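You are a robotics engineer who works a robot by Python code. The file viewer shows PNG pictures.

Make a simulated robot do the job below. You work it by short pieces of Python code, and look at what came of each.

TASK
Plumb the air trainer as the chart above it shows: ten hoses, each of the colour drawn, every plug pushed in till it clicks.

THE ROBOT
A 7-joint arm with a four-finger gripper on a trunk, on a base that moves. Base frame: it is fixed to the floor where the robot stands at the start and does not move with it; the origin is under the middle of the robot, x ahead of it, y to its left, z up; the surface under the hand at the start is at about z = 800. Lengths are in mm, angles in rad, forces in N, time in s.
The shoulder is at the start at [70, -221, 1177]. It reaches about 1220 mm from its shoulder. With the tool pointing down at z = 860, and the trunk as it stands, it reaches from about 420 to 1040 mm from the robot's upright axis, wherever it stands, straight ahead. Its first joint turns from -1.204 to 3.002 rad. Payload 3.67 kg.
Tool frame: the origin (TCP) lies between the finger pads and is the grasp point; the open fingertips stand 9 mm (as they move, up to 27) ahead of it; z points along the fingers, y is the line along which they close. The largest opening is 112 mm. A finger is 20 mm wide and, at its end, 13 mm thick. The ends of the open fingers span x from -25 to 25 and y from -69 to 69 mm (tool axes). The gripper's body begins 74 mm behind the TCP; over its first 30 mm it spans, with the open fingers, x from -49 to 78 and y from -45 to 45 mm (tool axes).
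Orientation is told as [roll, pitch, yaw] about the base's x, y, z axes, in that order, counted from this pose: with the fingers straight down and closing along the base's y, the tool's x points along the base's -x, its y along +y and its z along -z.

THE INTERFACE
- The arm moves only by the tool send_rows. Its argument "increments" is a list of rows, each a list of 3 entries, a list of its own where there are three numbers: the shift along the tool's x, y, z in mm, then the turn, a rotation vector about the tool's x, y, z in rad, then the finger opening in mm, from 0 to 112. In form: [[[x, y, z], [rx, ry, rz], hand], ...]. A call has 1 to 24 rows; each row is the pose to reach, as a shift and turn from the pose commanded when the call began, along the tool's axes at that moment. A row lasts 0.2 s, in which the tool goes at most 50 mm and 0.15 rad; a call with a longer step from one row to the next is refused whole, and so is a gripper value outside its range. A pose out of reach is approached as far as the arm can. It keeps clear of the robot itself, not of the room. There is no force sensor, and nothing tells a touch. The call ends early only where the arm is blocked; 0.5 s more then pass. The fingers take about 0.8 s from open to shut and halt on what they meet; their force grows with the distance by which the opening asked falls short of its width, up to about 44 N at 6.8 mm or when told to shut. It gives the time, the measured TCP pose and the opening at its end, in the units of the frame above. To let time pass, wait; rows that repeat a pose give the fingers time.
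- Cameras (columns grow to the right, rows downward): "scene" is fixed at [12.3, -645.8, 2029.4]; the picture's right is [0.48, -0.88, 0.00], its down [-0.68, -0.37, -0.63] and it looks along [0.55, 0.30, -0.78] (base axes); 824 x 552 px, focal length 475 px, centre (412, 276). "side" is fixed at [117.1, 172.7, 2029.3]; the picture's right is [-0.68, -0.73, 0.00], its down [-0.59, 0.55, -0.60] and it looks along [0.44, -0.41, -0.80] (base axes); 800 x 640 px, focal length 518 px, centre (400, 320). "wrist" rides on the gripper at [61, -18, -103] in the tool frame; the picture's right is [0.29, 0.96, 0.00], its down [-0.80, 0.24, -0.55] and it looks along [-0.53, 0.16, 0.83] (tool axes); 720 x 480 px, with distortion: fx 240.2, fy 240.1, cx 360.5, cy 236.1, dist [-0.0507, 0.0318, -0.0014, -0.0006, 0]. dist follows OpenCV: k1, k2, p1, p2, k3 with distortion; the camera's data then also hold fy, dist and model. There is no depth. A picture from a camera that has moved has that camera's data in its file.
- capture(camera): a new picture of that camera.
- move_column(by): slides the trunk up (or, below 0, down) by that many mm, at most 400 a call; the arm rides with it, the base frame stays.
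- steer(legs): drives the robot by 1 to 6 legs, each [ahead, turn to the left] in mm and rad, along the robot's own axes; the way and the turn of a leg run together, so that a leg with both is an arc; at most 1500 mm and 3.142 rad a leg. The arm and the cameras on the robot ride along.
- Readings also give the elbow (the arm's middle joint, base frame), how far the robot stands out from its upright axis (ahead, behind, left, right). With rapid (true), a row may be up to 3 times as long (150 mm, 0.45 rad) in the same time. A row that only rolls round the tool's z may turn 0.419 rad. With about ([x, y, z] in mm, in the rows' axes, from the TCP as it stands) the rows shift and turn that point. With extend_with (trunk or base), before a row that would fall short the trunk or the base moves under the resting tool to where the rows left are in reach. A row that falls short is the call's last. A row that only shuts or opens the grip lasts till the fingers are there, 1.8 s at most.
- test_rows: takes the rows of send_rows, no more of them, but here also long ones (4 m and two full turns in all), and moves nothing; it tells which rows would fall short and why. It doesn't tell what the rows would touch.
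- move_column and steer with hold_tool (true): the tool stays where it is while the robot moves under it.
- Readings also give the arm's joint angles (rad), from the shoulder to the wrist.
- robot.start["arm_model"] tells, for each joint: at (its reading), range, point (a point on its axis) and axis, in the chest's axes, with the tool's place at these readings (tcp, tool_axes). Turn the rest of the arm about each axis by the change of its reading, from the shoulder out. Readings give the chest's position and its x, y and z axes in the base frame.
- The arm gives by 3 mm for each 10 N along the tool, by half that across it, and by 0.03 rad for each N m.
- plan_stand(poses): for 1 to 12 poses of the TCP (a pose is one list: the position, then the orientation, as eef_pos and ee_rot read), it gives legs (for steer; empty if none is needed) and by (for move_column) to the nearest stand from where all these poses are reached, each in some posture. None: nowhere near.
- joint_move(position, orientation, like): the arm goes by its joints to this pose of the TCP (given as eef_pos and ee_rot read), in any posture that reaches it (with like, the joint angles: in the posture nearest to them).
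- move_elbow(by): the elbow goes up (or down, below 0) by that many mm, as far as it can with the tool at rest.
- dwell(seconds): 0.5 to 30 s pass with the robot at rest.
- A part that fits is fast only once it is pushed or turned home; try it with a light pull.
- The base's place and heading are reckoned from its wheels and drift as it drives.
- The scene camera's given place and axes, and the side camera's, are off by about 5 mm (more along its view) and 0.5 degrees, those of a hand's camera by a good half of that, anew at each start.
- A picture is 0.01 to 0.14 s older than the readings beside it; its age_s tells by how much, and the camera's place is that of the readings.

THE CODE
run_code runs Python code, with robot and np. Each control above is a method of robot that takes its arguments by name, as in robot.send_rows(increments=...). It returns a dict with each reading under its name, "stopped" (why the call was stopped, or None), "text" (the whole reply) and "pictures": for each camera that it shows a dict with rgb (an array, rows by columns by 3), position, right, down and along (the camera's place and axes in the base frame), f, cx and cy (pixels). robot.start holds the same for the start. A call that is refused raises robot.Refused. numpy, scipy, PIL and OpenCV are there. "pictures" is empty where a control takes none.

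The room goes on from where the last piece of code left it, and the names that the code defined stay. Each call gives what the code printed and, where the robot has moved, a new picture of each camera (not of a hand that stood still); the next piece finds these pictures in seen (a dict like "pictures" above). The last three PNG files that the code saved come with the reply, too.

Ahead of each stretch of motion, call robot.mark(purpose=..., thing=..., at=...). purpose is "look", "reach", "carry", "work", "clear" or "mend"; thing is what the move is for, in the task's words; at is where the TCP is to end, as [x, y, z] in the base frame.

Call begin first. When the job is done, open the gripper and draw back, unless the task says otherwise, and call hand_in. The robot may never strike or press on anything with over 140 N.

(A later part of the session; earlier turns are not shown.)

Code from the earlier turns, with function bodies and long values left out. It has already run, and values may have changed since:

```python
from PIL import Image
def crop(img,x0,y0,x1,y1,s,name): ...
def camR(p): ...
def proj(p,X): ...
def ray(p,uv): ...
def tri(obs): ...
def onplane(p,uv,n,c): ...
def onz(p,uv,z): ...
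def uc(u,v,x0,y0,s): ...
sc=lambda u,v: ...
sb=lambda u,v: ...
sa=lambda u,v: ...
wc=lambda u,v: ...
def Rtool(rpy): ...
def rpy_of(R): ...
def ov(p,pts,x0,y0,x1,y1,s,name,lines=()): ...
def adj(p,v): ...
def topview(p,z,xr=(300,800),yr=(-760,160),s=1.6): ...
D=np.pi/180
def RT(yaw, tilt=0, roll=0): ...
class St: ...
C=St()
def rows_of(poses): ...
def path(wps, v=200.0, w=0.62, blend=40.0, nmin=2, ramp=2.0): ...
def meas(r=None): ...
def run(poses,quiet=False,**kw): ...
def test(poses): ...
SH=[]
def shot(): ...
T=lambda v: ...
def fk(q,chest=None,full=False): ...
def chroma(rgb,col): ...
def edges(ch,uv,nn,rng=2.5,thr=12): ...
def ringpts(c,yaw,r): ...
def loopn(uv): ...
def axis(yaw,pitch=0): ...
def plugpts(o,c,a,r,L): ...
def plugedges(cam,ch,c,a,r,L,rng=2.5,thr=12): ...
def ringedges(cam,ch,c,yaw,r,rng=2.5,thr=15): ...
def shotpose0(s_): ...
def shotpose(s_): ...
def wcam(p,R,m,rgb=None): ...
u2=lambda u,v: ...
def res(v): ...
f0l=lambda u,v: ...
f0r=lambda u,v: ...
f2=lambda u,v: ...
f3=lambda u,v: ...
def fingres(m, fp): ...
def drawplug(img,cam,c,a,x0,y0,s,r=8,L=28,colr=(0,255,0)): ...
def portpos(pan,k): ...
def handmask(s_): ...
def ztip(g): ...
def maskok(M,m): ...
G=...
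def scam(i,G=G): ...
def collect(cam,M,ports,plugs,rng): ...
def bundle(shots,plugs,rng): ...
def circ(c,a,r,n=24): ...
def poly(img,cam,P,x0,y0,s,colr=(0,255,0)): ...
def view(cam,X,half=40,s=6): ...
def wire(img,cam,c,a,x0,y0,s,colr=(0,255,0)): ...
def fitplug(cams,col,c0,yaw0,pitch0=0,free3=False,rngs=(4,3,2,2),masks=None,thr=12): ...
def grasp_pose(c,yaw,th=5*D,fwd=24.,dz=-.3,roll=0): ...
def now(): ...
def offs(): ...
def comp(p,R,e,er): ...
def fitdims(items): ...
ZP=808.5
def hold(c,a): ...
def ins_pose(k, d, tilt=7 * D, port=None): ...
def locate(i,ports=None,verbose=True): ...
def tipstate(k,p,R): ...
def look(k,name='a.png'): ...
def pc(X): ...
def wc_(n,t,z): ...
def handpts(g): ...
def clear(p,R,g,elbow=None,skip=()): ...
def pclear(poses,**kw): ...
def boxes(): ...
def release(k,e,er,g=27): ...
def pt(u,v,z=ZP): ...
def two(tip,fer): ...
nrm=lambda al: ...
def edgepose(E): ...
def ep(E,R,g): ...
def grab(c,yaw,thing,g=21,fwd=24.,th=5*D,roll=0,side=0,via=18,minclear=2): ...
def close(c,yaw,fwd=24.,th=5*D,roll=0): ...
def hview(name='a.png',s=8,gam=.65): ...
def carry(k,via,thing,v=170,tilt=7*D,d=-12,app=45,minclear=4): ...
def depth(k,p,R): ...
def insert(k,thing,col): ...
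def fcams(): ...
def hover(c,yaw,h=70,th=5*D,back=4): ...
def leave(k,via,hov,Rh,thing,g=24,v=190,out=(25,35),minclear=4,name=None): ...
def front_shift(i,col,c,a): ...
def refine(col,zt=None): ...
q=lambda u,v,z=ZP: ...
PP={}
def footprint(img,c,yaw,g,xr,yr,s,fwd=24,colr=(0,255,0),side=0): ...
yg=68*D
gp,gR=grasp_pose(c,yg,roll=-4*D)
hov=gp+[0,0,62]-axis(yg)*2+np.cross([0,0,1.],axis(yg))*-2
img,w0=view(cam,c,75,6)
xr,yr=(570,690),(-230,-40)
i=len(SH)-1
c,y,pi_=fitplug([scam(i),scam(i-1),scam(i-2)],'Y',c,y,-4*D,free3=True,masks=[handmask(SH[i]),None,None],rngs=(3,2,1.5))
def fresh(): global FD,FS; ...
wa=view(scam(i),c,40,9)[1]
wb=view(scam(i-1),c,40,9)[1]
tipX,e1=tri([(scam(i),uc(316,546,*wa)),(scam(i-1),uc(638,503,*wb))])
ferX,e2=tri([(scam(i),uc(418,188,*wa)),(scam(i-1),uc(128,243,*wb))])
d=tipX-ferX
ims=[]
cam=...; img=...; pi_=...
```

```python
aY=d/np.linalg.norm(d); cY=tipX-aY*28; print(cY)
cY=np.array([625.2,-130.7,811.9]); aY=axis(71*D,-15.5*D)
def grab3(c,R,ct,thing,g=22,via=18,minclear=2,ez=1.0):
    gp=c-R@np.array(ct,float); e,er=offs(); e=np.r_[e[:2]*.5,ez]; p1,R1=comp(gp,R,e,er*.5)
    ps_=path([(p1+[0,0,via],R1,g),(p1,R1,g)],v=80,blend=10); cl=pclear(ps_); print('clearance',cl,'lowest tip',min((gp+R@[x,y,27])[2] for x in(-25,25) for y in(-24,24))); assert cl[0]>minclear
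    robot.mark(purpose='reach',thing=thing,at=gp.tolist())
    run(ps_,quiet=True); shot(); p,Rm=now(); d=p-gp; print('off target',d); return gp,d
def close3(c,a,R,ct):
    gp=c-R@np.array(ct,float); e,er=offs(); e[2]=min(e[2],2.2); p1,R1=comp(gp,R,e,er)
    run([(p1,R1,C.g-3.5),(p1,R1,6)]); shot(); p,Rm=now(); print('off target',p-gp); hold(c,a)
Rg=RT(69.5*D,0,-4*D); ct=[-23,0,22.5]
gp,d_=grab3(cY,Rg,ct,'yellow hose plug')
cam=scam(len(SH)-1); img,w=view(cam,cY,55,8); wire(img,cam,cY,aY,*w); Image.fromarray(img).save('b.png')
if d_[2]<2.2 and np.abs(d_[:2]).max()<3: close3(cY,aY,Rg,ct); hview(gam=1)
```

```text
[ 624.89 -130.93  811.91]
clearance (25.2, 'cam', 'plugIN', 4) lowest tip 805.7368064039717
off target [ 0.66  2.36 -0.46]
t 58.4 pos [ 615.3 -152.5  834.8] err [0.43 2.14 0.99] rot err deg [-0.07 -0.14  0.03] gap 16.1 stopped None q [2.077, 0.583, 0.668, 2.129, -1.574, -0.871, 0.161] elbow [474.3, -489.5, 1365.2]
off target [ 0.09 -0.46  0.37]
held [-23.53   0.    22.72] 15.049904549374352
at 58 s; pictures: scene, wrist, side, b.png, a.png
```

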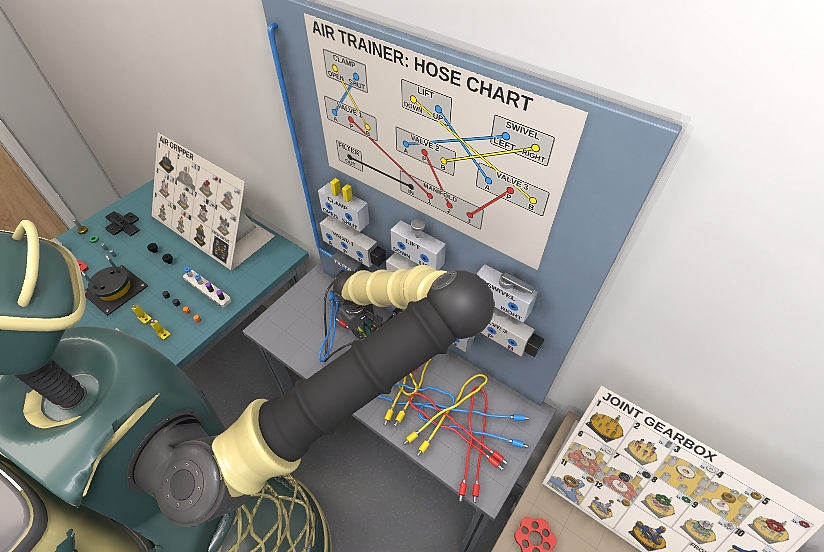

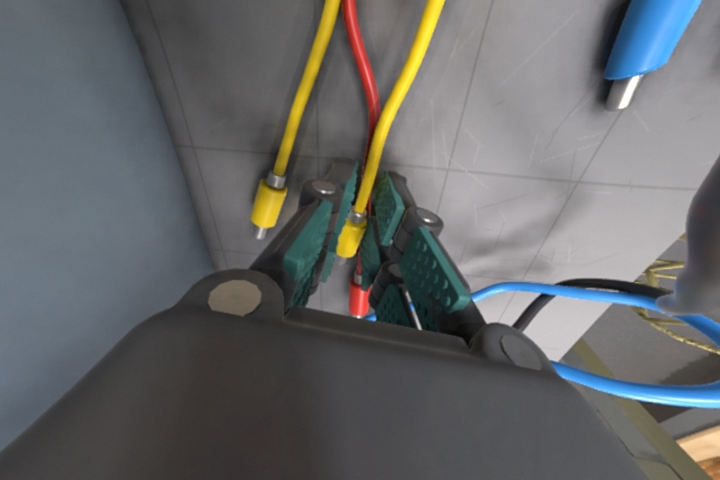

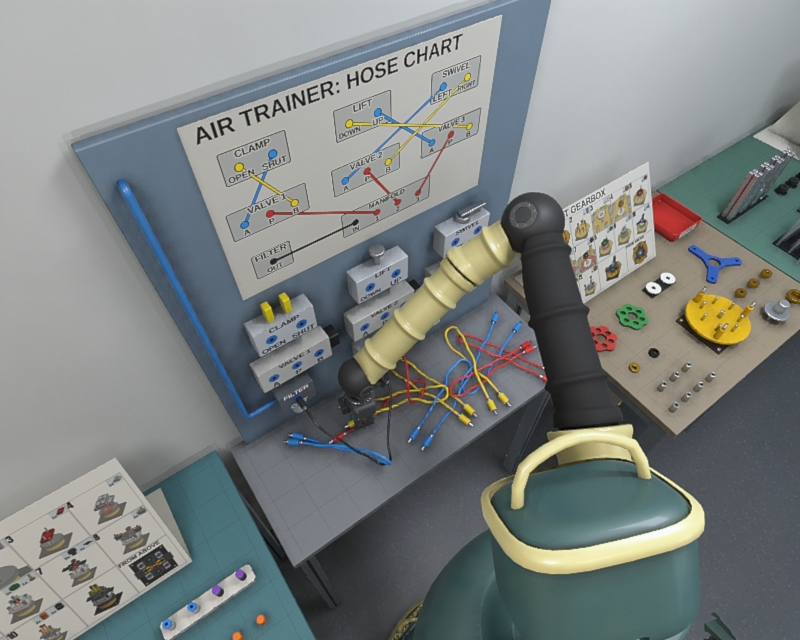

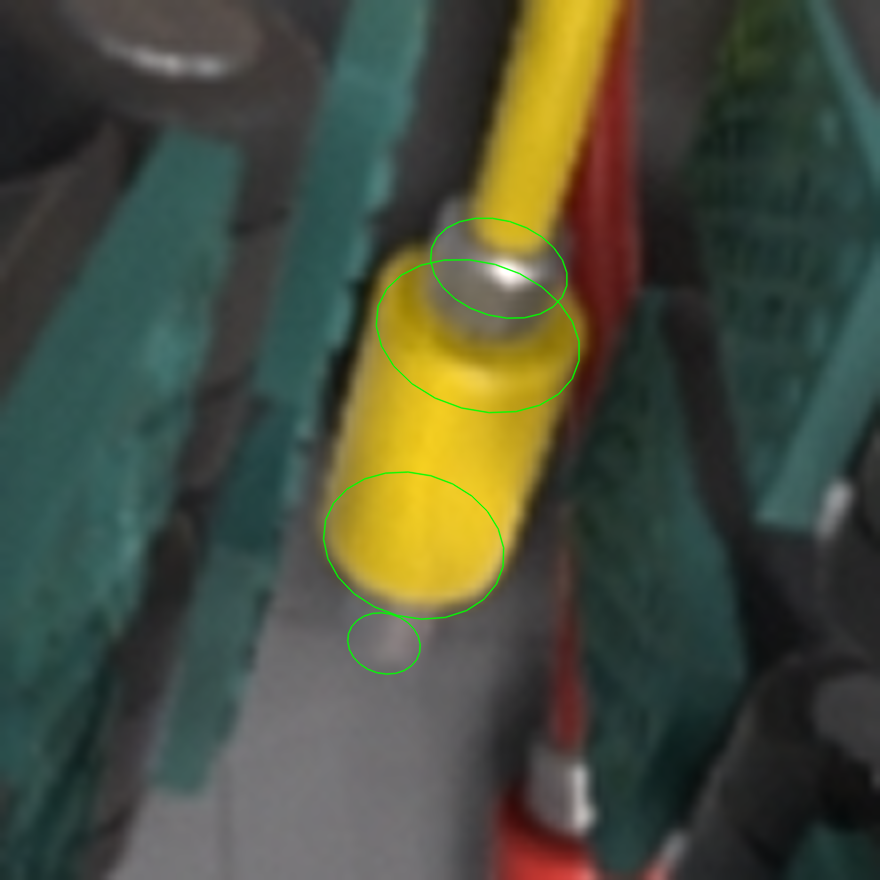

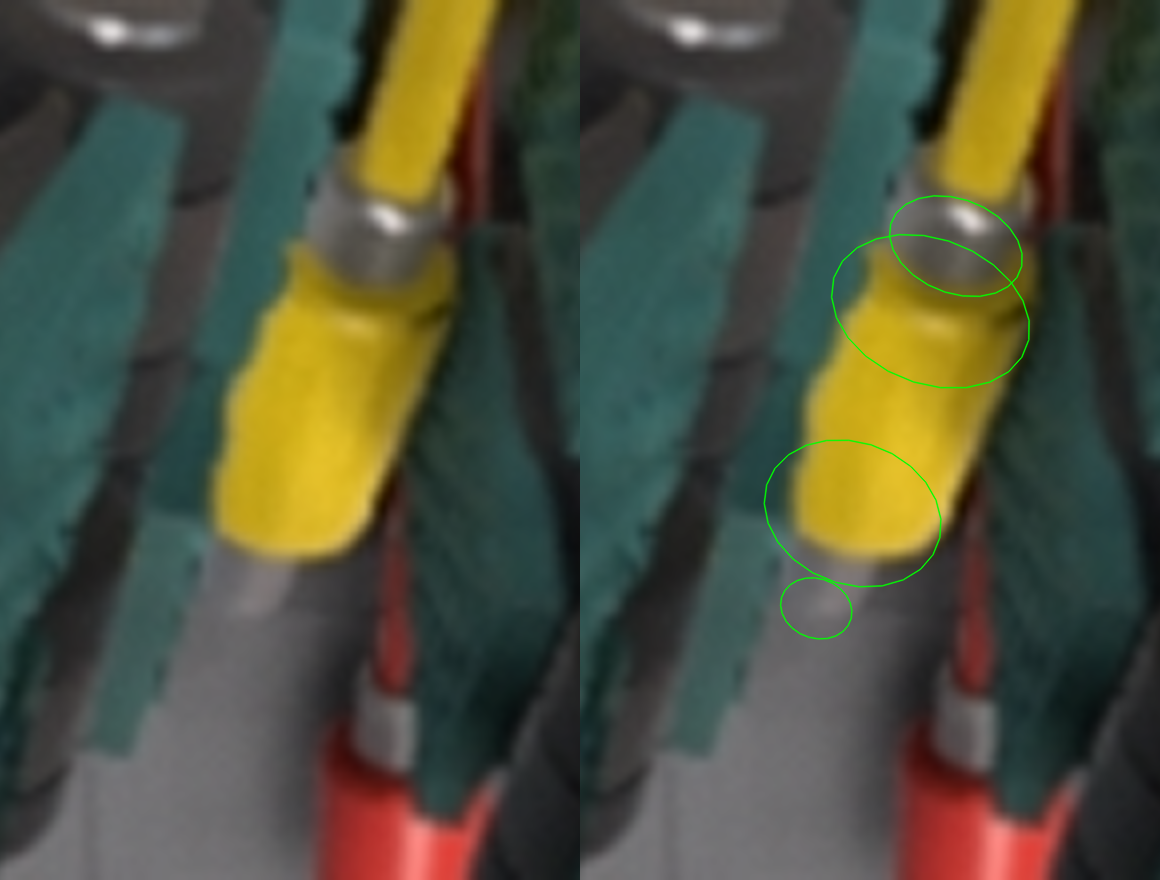

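```python
robot.mark(purpose='carry',thing='yellow hose: draw it out of the heap',at=[570,-70,1120])
ps_=path([(C.p+[-3,2,70],C.R,6),((595,-125,1000),RT(65*D,0),6),((570,-70,1120),RT(55*D,-4*D),6)],v=120); print(pclear(ps_))
run(ps_); shot(); fresh()
crop(FD['rgb'],250,300,560,530,4,'a.png'); crop(FS['rgb'],260,230,540,480,4,'b.png')
```

```text
(24.9, 'cam', 'plugIN', 0)
t 61.9 pos [ 569.2  -71.8 1118.3] err [-0.8 -1.8 -1.7] rot err deg [ 0.08 -0.27  0.36] gap 16.1 stopped None q [2.435, 0.545, 0.929, 2.112, -0.955, -1.227, 0.227] elbow [385.4, -466.4, 1513.6]
at 62 s; pictures: scene, wrist, side, a.png, b.png
```

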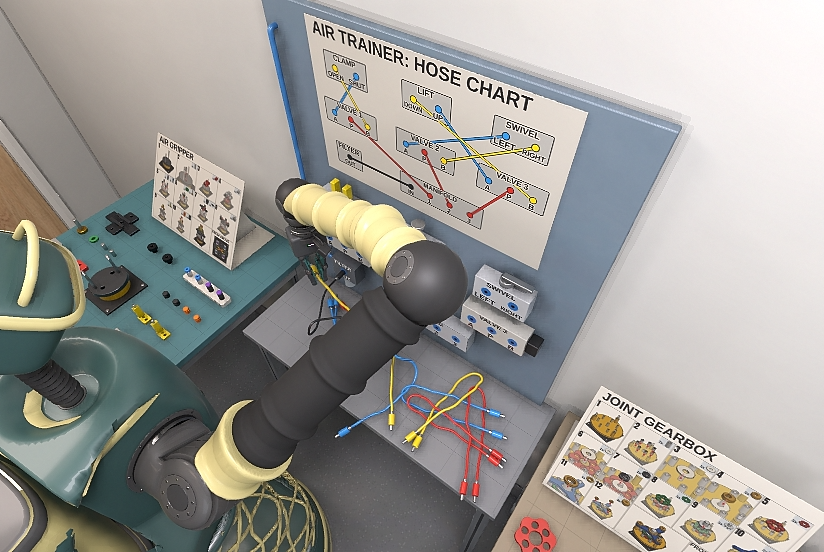

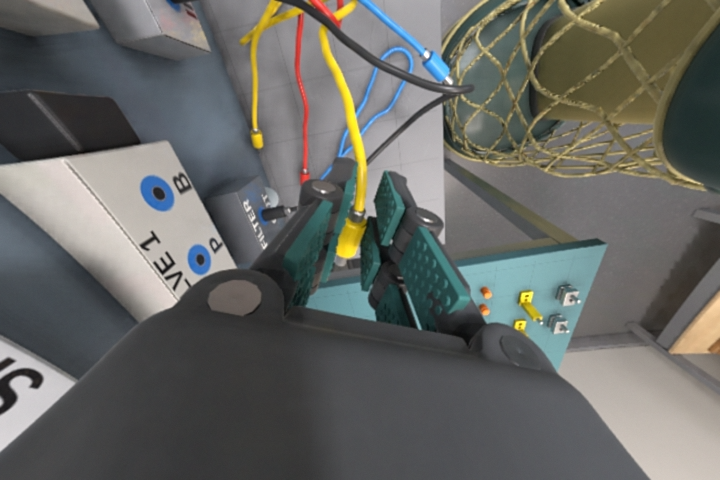

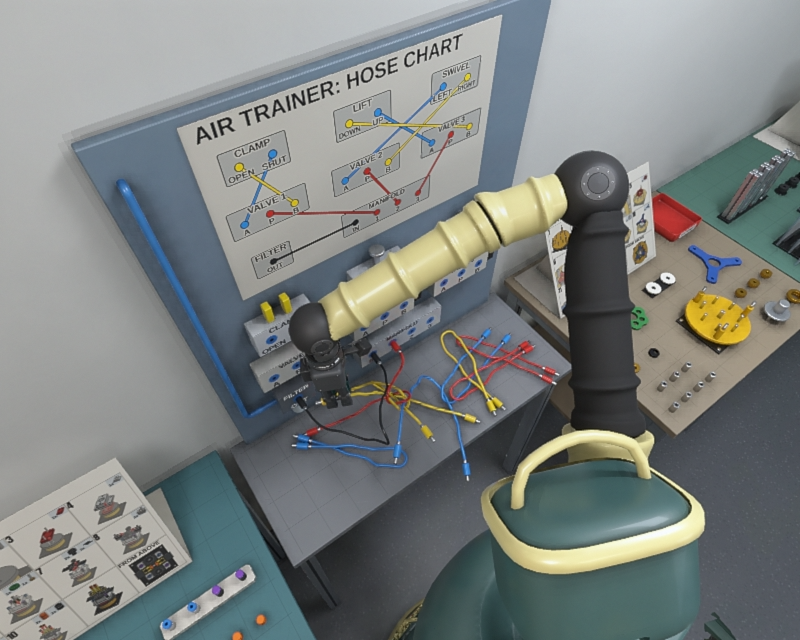

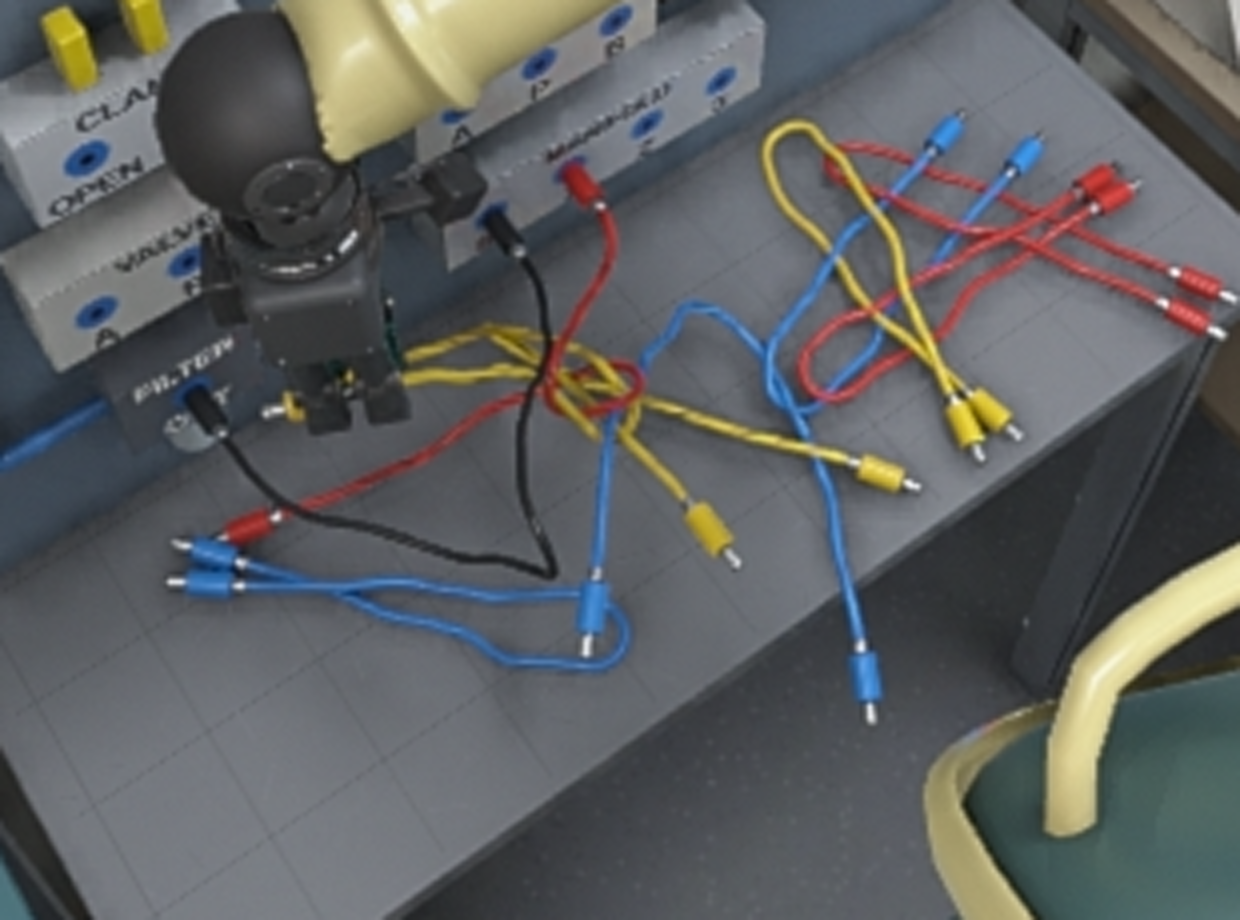

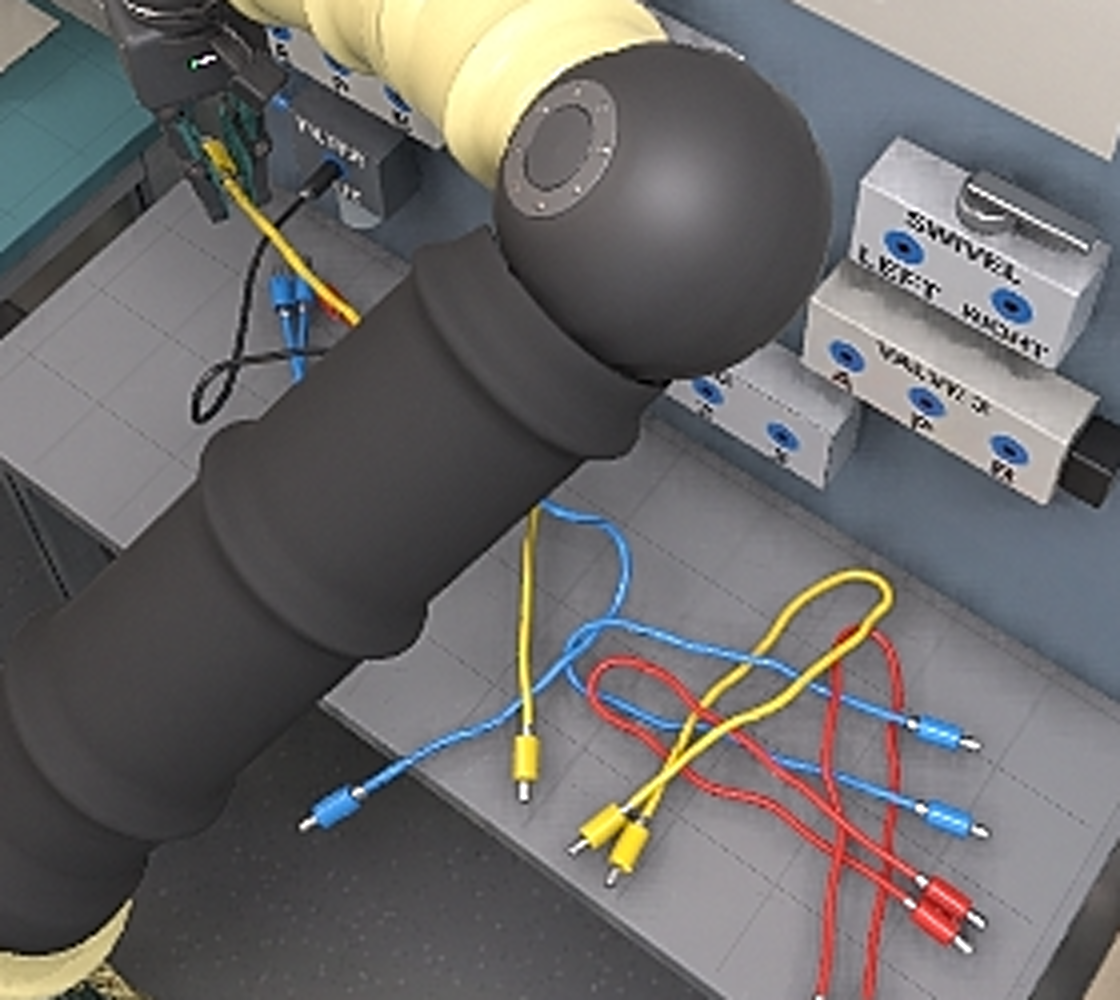

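```python
crop(FD['rgb'],335,350,455,460,11,'a.png'); crop(SH[-1]['pic']['rgb'],210,0,490,220,5,'b.png')
cam=scam(len(SH)-1)
sd=lambda u,v: uc(u,v,250,300,4); ss=lambda u,v: uc(u,v,260,230,4)
for nm,ob in (('B2a',[(FD,sd(593,607)),(cam,(437,67))]),('B2b',[(FD,sd(865,677)),(FS,ss(336,806))]),('Y2b',[(FD,sd(881,473)),(FS,ss(526,758))]),('Ktip',[(FD,sd(553,575)),(FS,ss(200,420)),(cam,(472,89))]),('Y1a',[(cam,(257,140))])):
    if len(ob)>1: X,er_=tri(ob); print(nm,X,pc(X),np.round(er_,1))
    else: print(nm,onz(*ob[0],ZP))
hview('c.png',gam=1);
```

```text
B2a [ 459.13 -131.66  915.85] [[-233.45  129.22  915.85]] [1.1 1.1]
B2b [ 351.07 -260.31  786.56] [[-323.79  -12.44  786.56]] [0.2 0.2]
Y2b [ 431.73 -359.3   809.47] [[-230.91 -100.06  809.47]] [0.6 0.6]
Ktip [ 460.5  -107.69  996.38] [[-235.22  153.16  996.38]] [1.3 3.5 3.3]
Y1a [ 726.11 -124.52  808.5 ]
at 62 s; pictures: a.png, b.png, c.png
```

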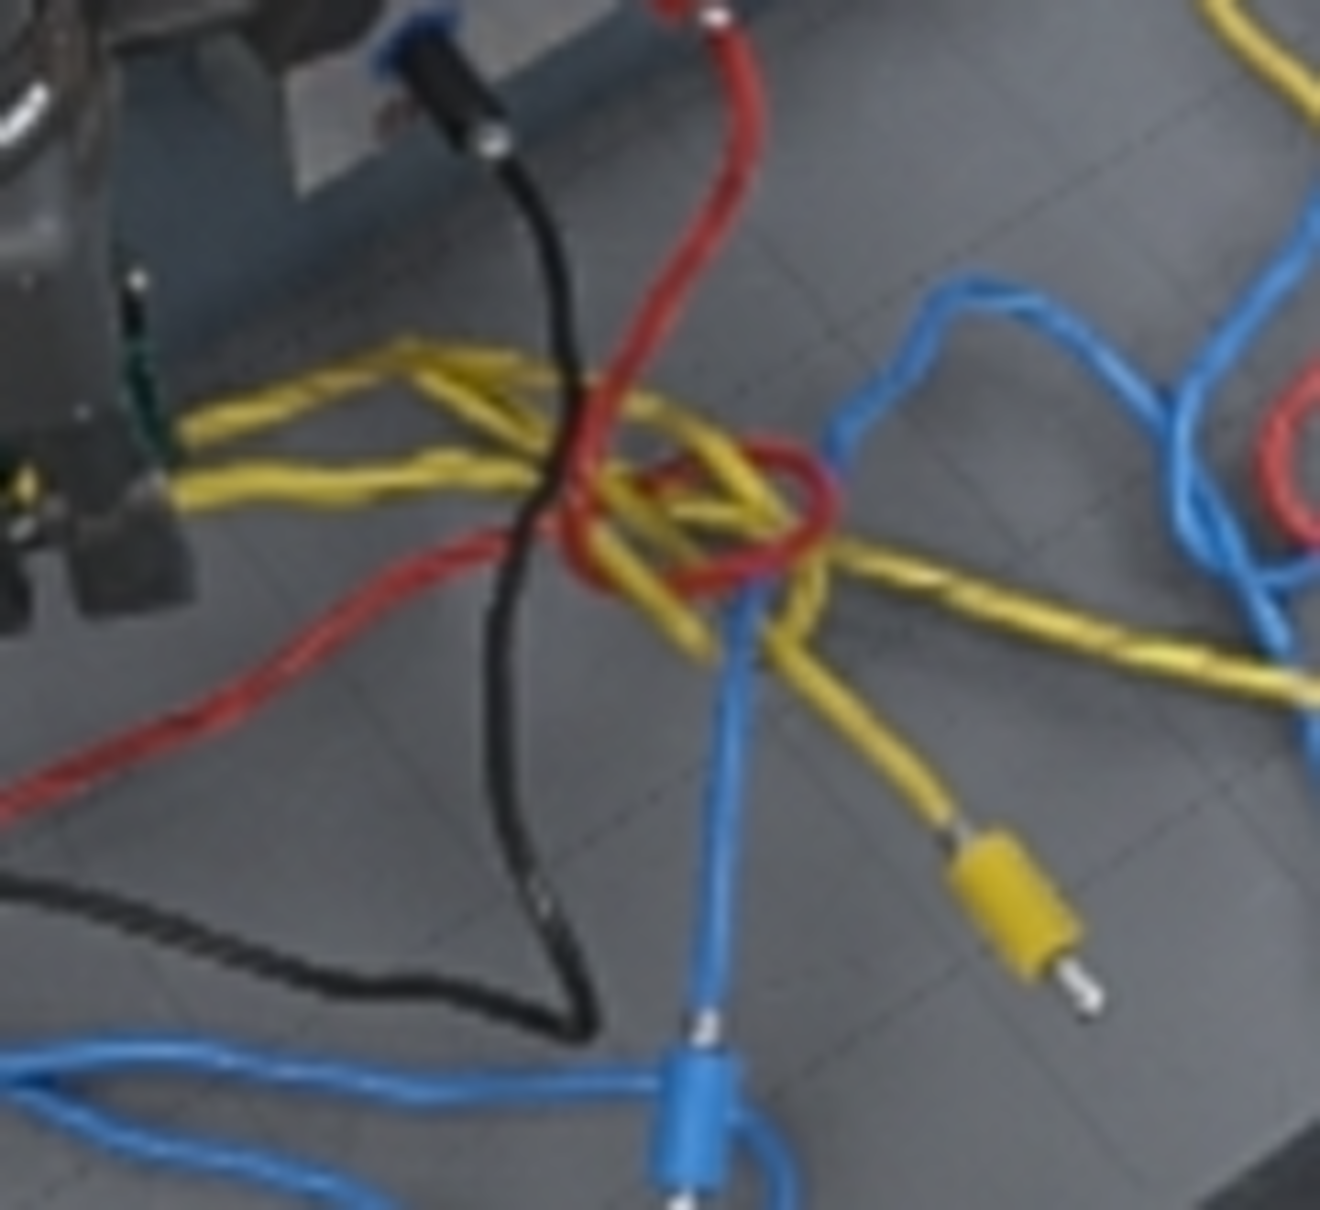

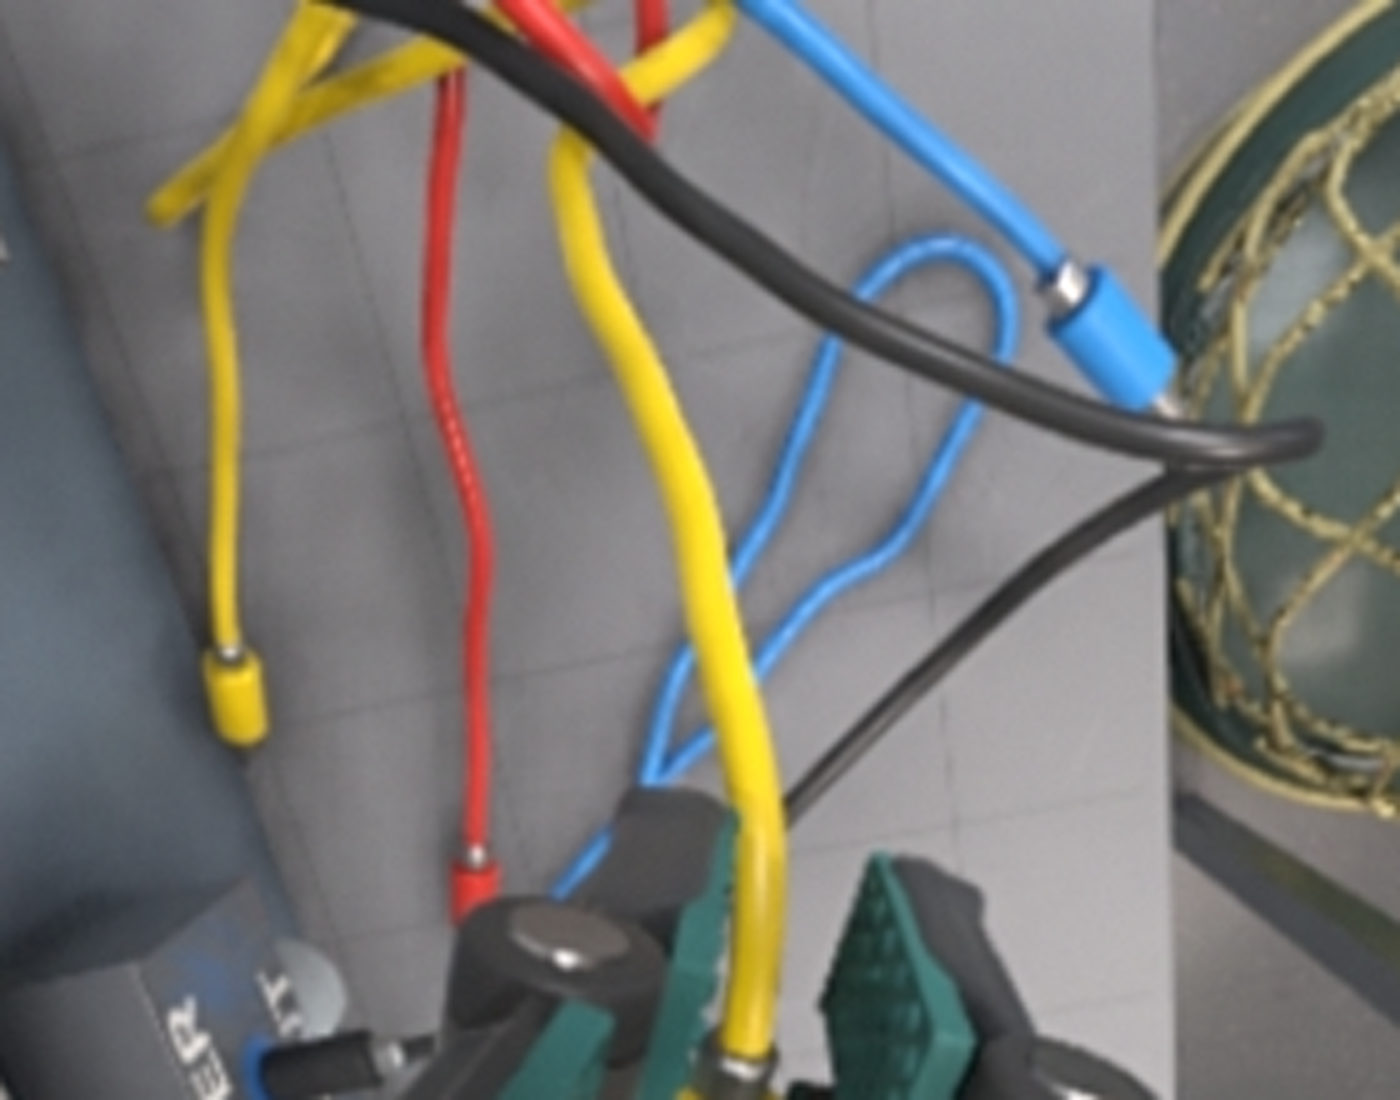

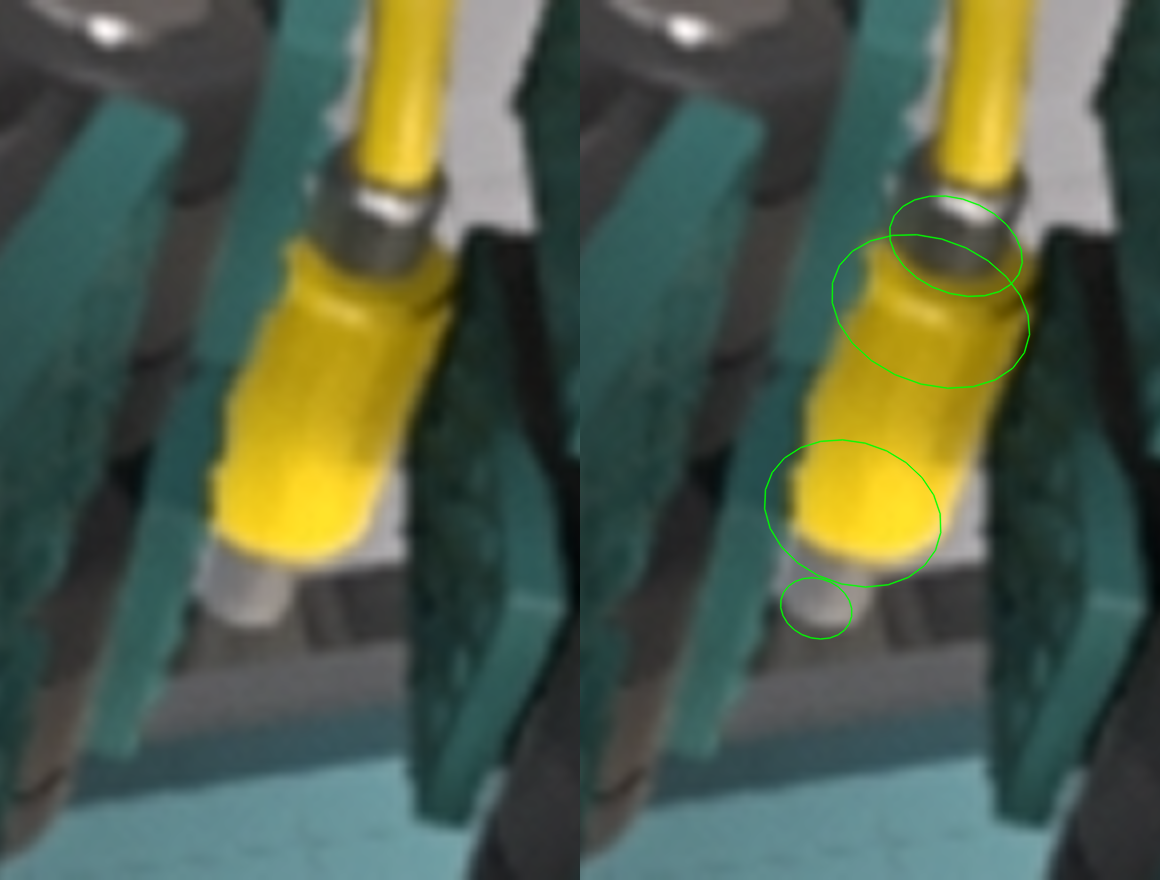

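```python
robot.mark(purpose='carry',thing='yellow hose: draw it out of the heap',at=[555,30,1075])
ps_=path([((562,-25,1095),RT(72*D,14*D),6),((555,30,1075),RT(85*D,26*D),6)],v=70,w=.45); print(len(ps_),pclear(ps_))
run(ps_); shot(); fresh()
crop(FD['rgb'],250,300,560,530,4,'a.png'); crop(FS['rgb'],260,230,540,480,4,'b.png'); hview('c.png',gam=1);
```

```text
11 (77.4, 'body', 'top', 0)
t 64.6 pos [ 557.3   30.1 1074.6] err [ 2.3  0.1 -0.4] rot err deg [ 0.13  0.04 -0.18] gap 16.1 stopped None q [2.206, 0.649, 1.084, 2.222, -1.141, -0.777, -0.127] elbow [427.4, -511.2, 1420.0]
at 65 s; pictures: scene, wrist, side, a.png, b.png, c.png
```

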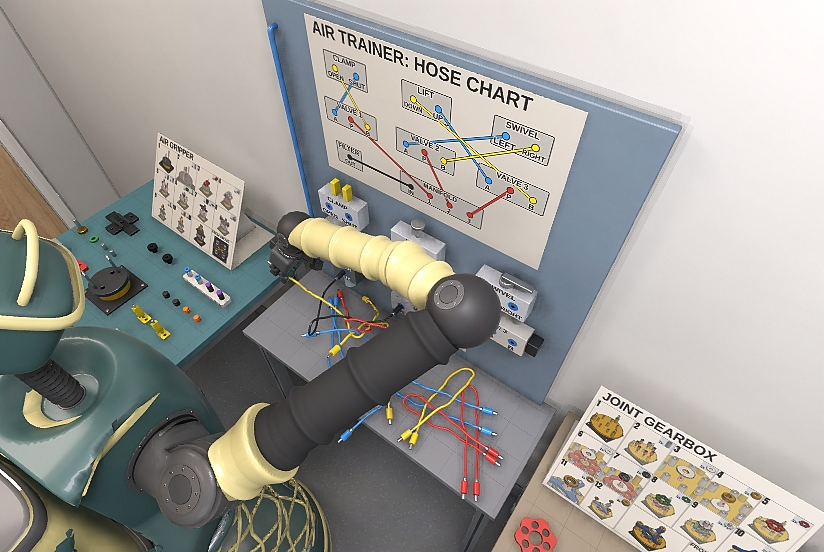

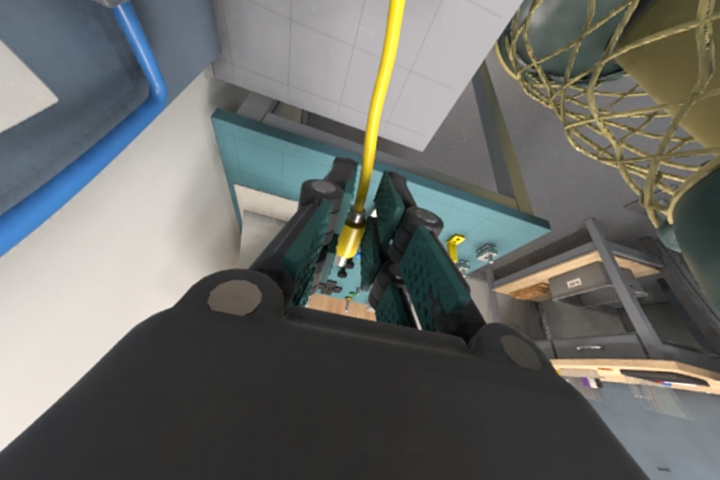

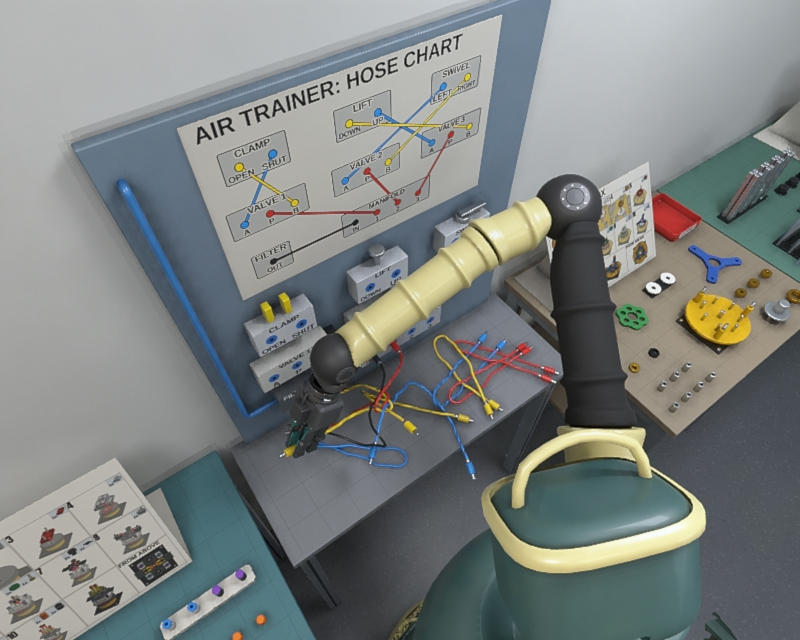

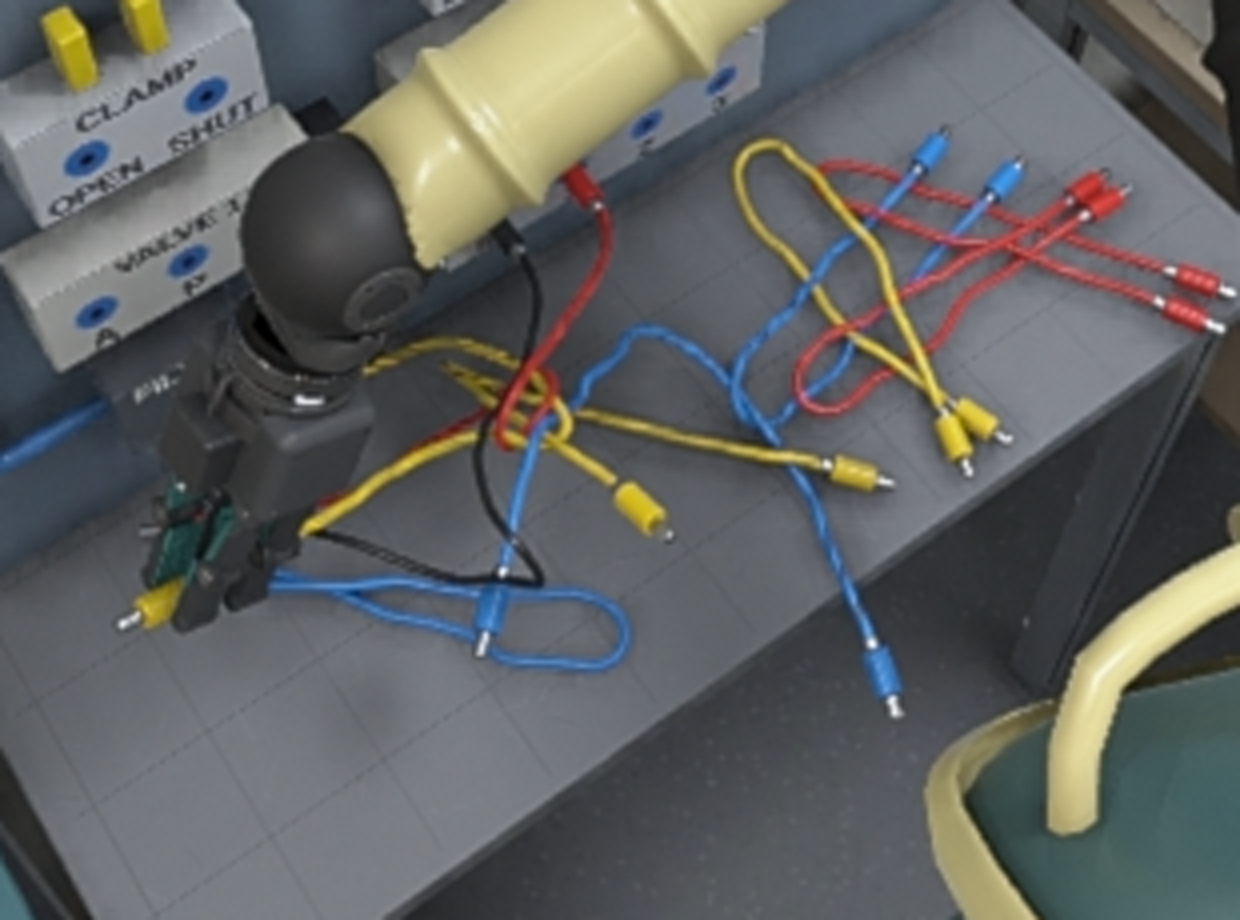

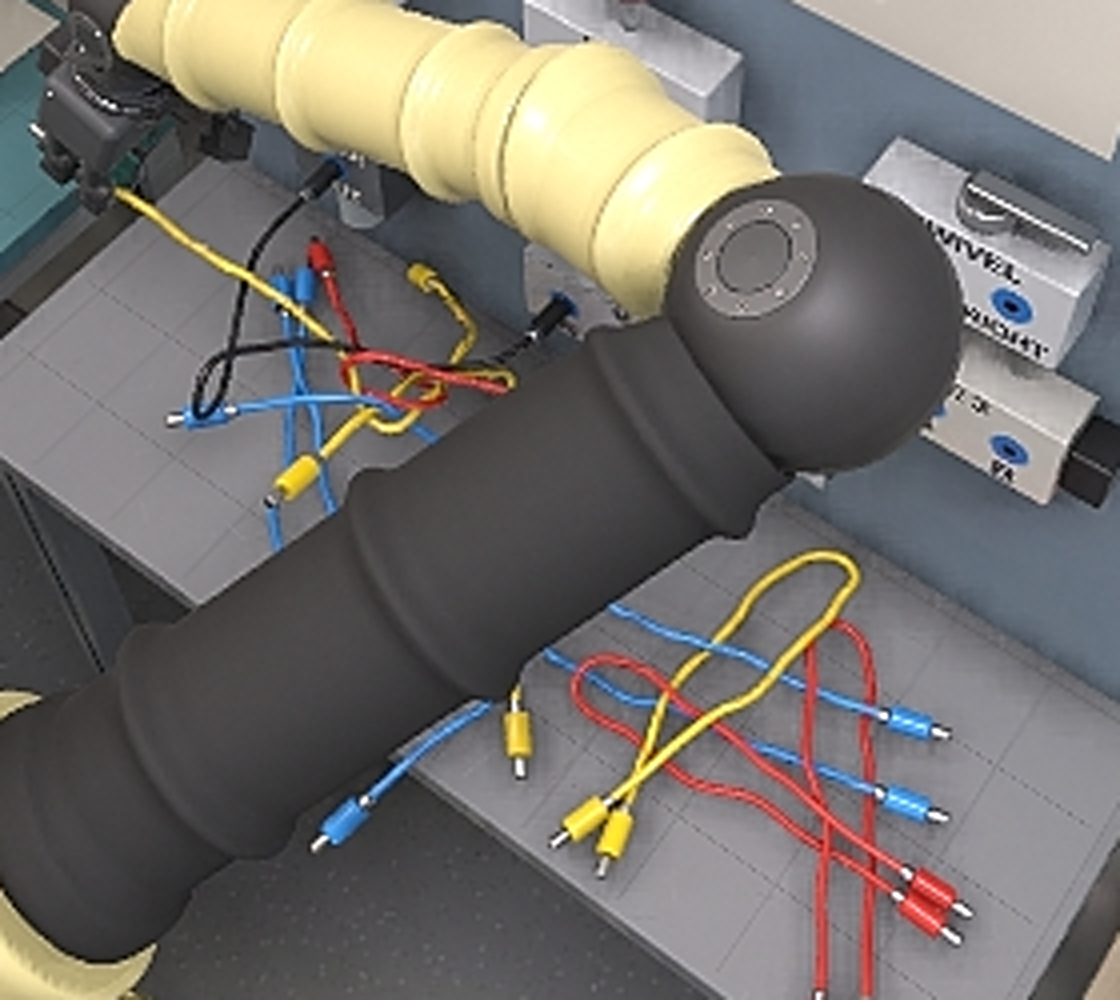

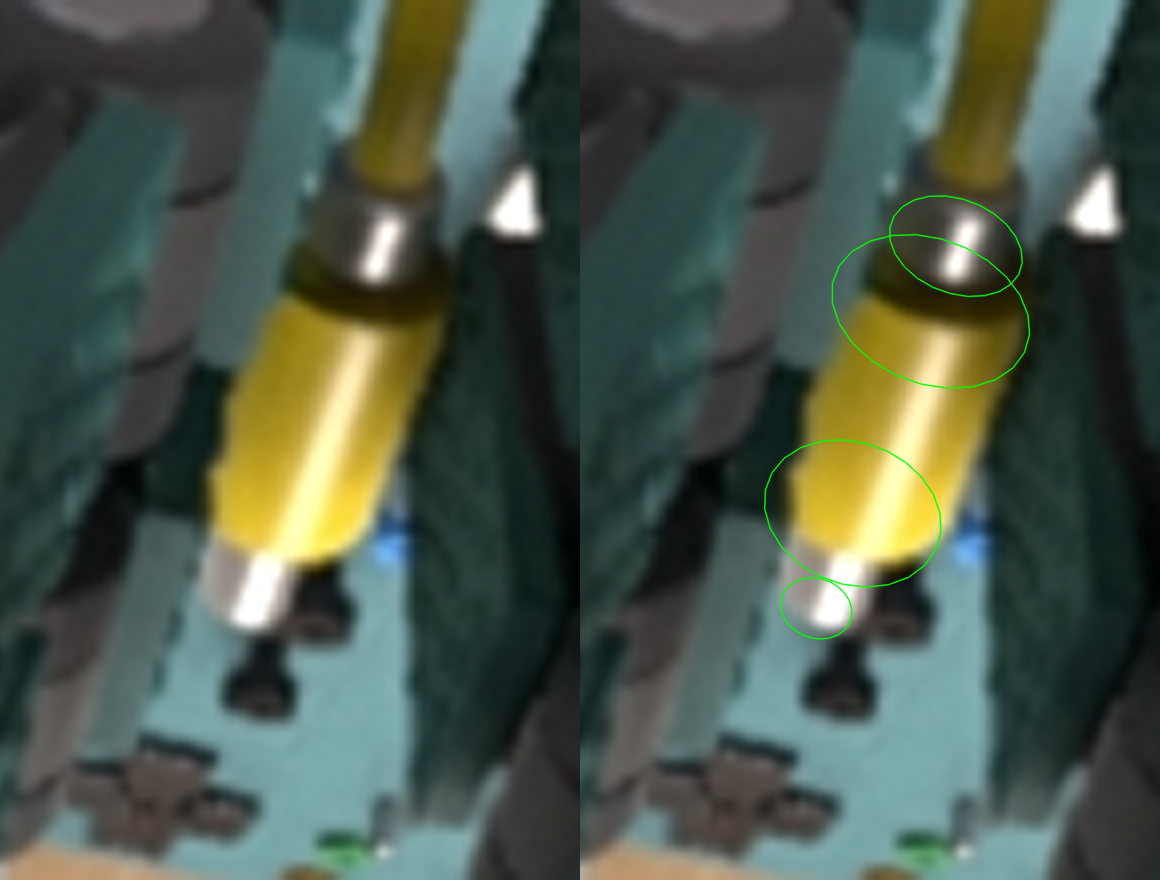

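```python
robot.mark(purpose='carry',thing='yellow hose: draw it out of the heap',at=[540,150,1110])
ps_=path([((540,150,1110),RT(92*D,26*D),6)],v=60,w=.45); print(len(ps_),pclear(ps_))
run(ps_); shot(); fresh()
crop(FD['rgb'],250,300,560,530,4,'a.png'); crop(FS['rgb'],240,230,520,480,4,'b.png'); hview('c.png',gam=1);
```

```text
12 (107.0, 'ball', 'knob', 0)
t 67.7 pos [ 539.7  147.5 1110.8] err [-0.3 -2.5  0.8] rot err deg [ 0.07 -0.05 -0.35] gap 16.1 stopped None q [2.183, 0.426, 1.215, 2.101, -1.049, -0.796, -0.138] elbow [475.3, -407.0, 1445.2]
at 68 s; pictures: scene, wrist, side, a.png, b.png, c.png
```

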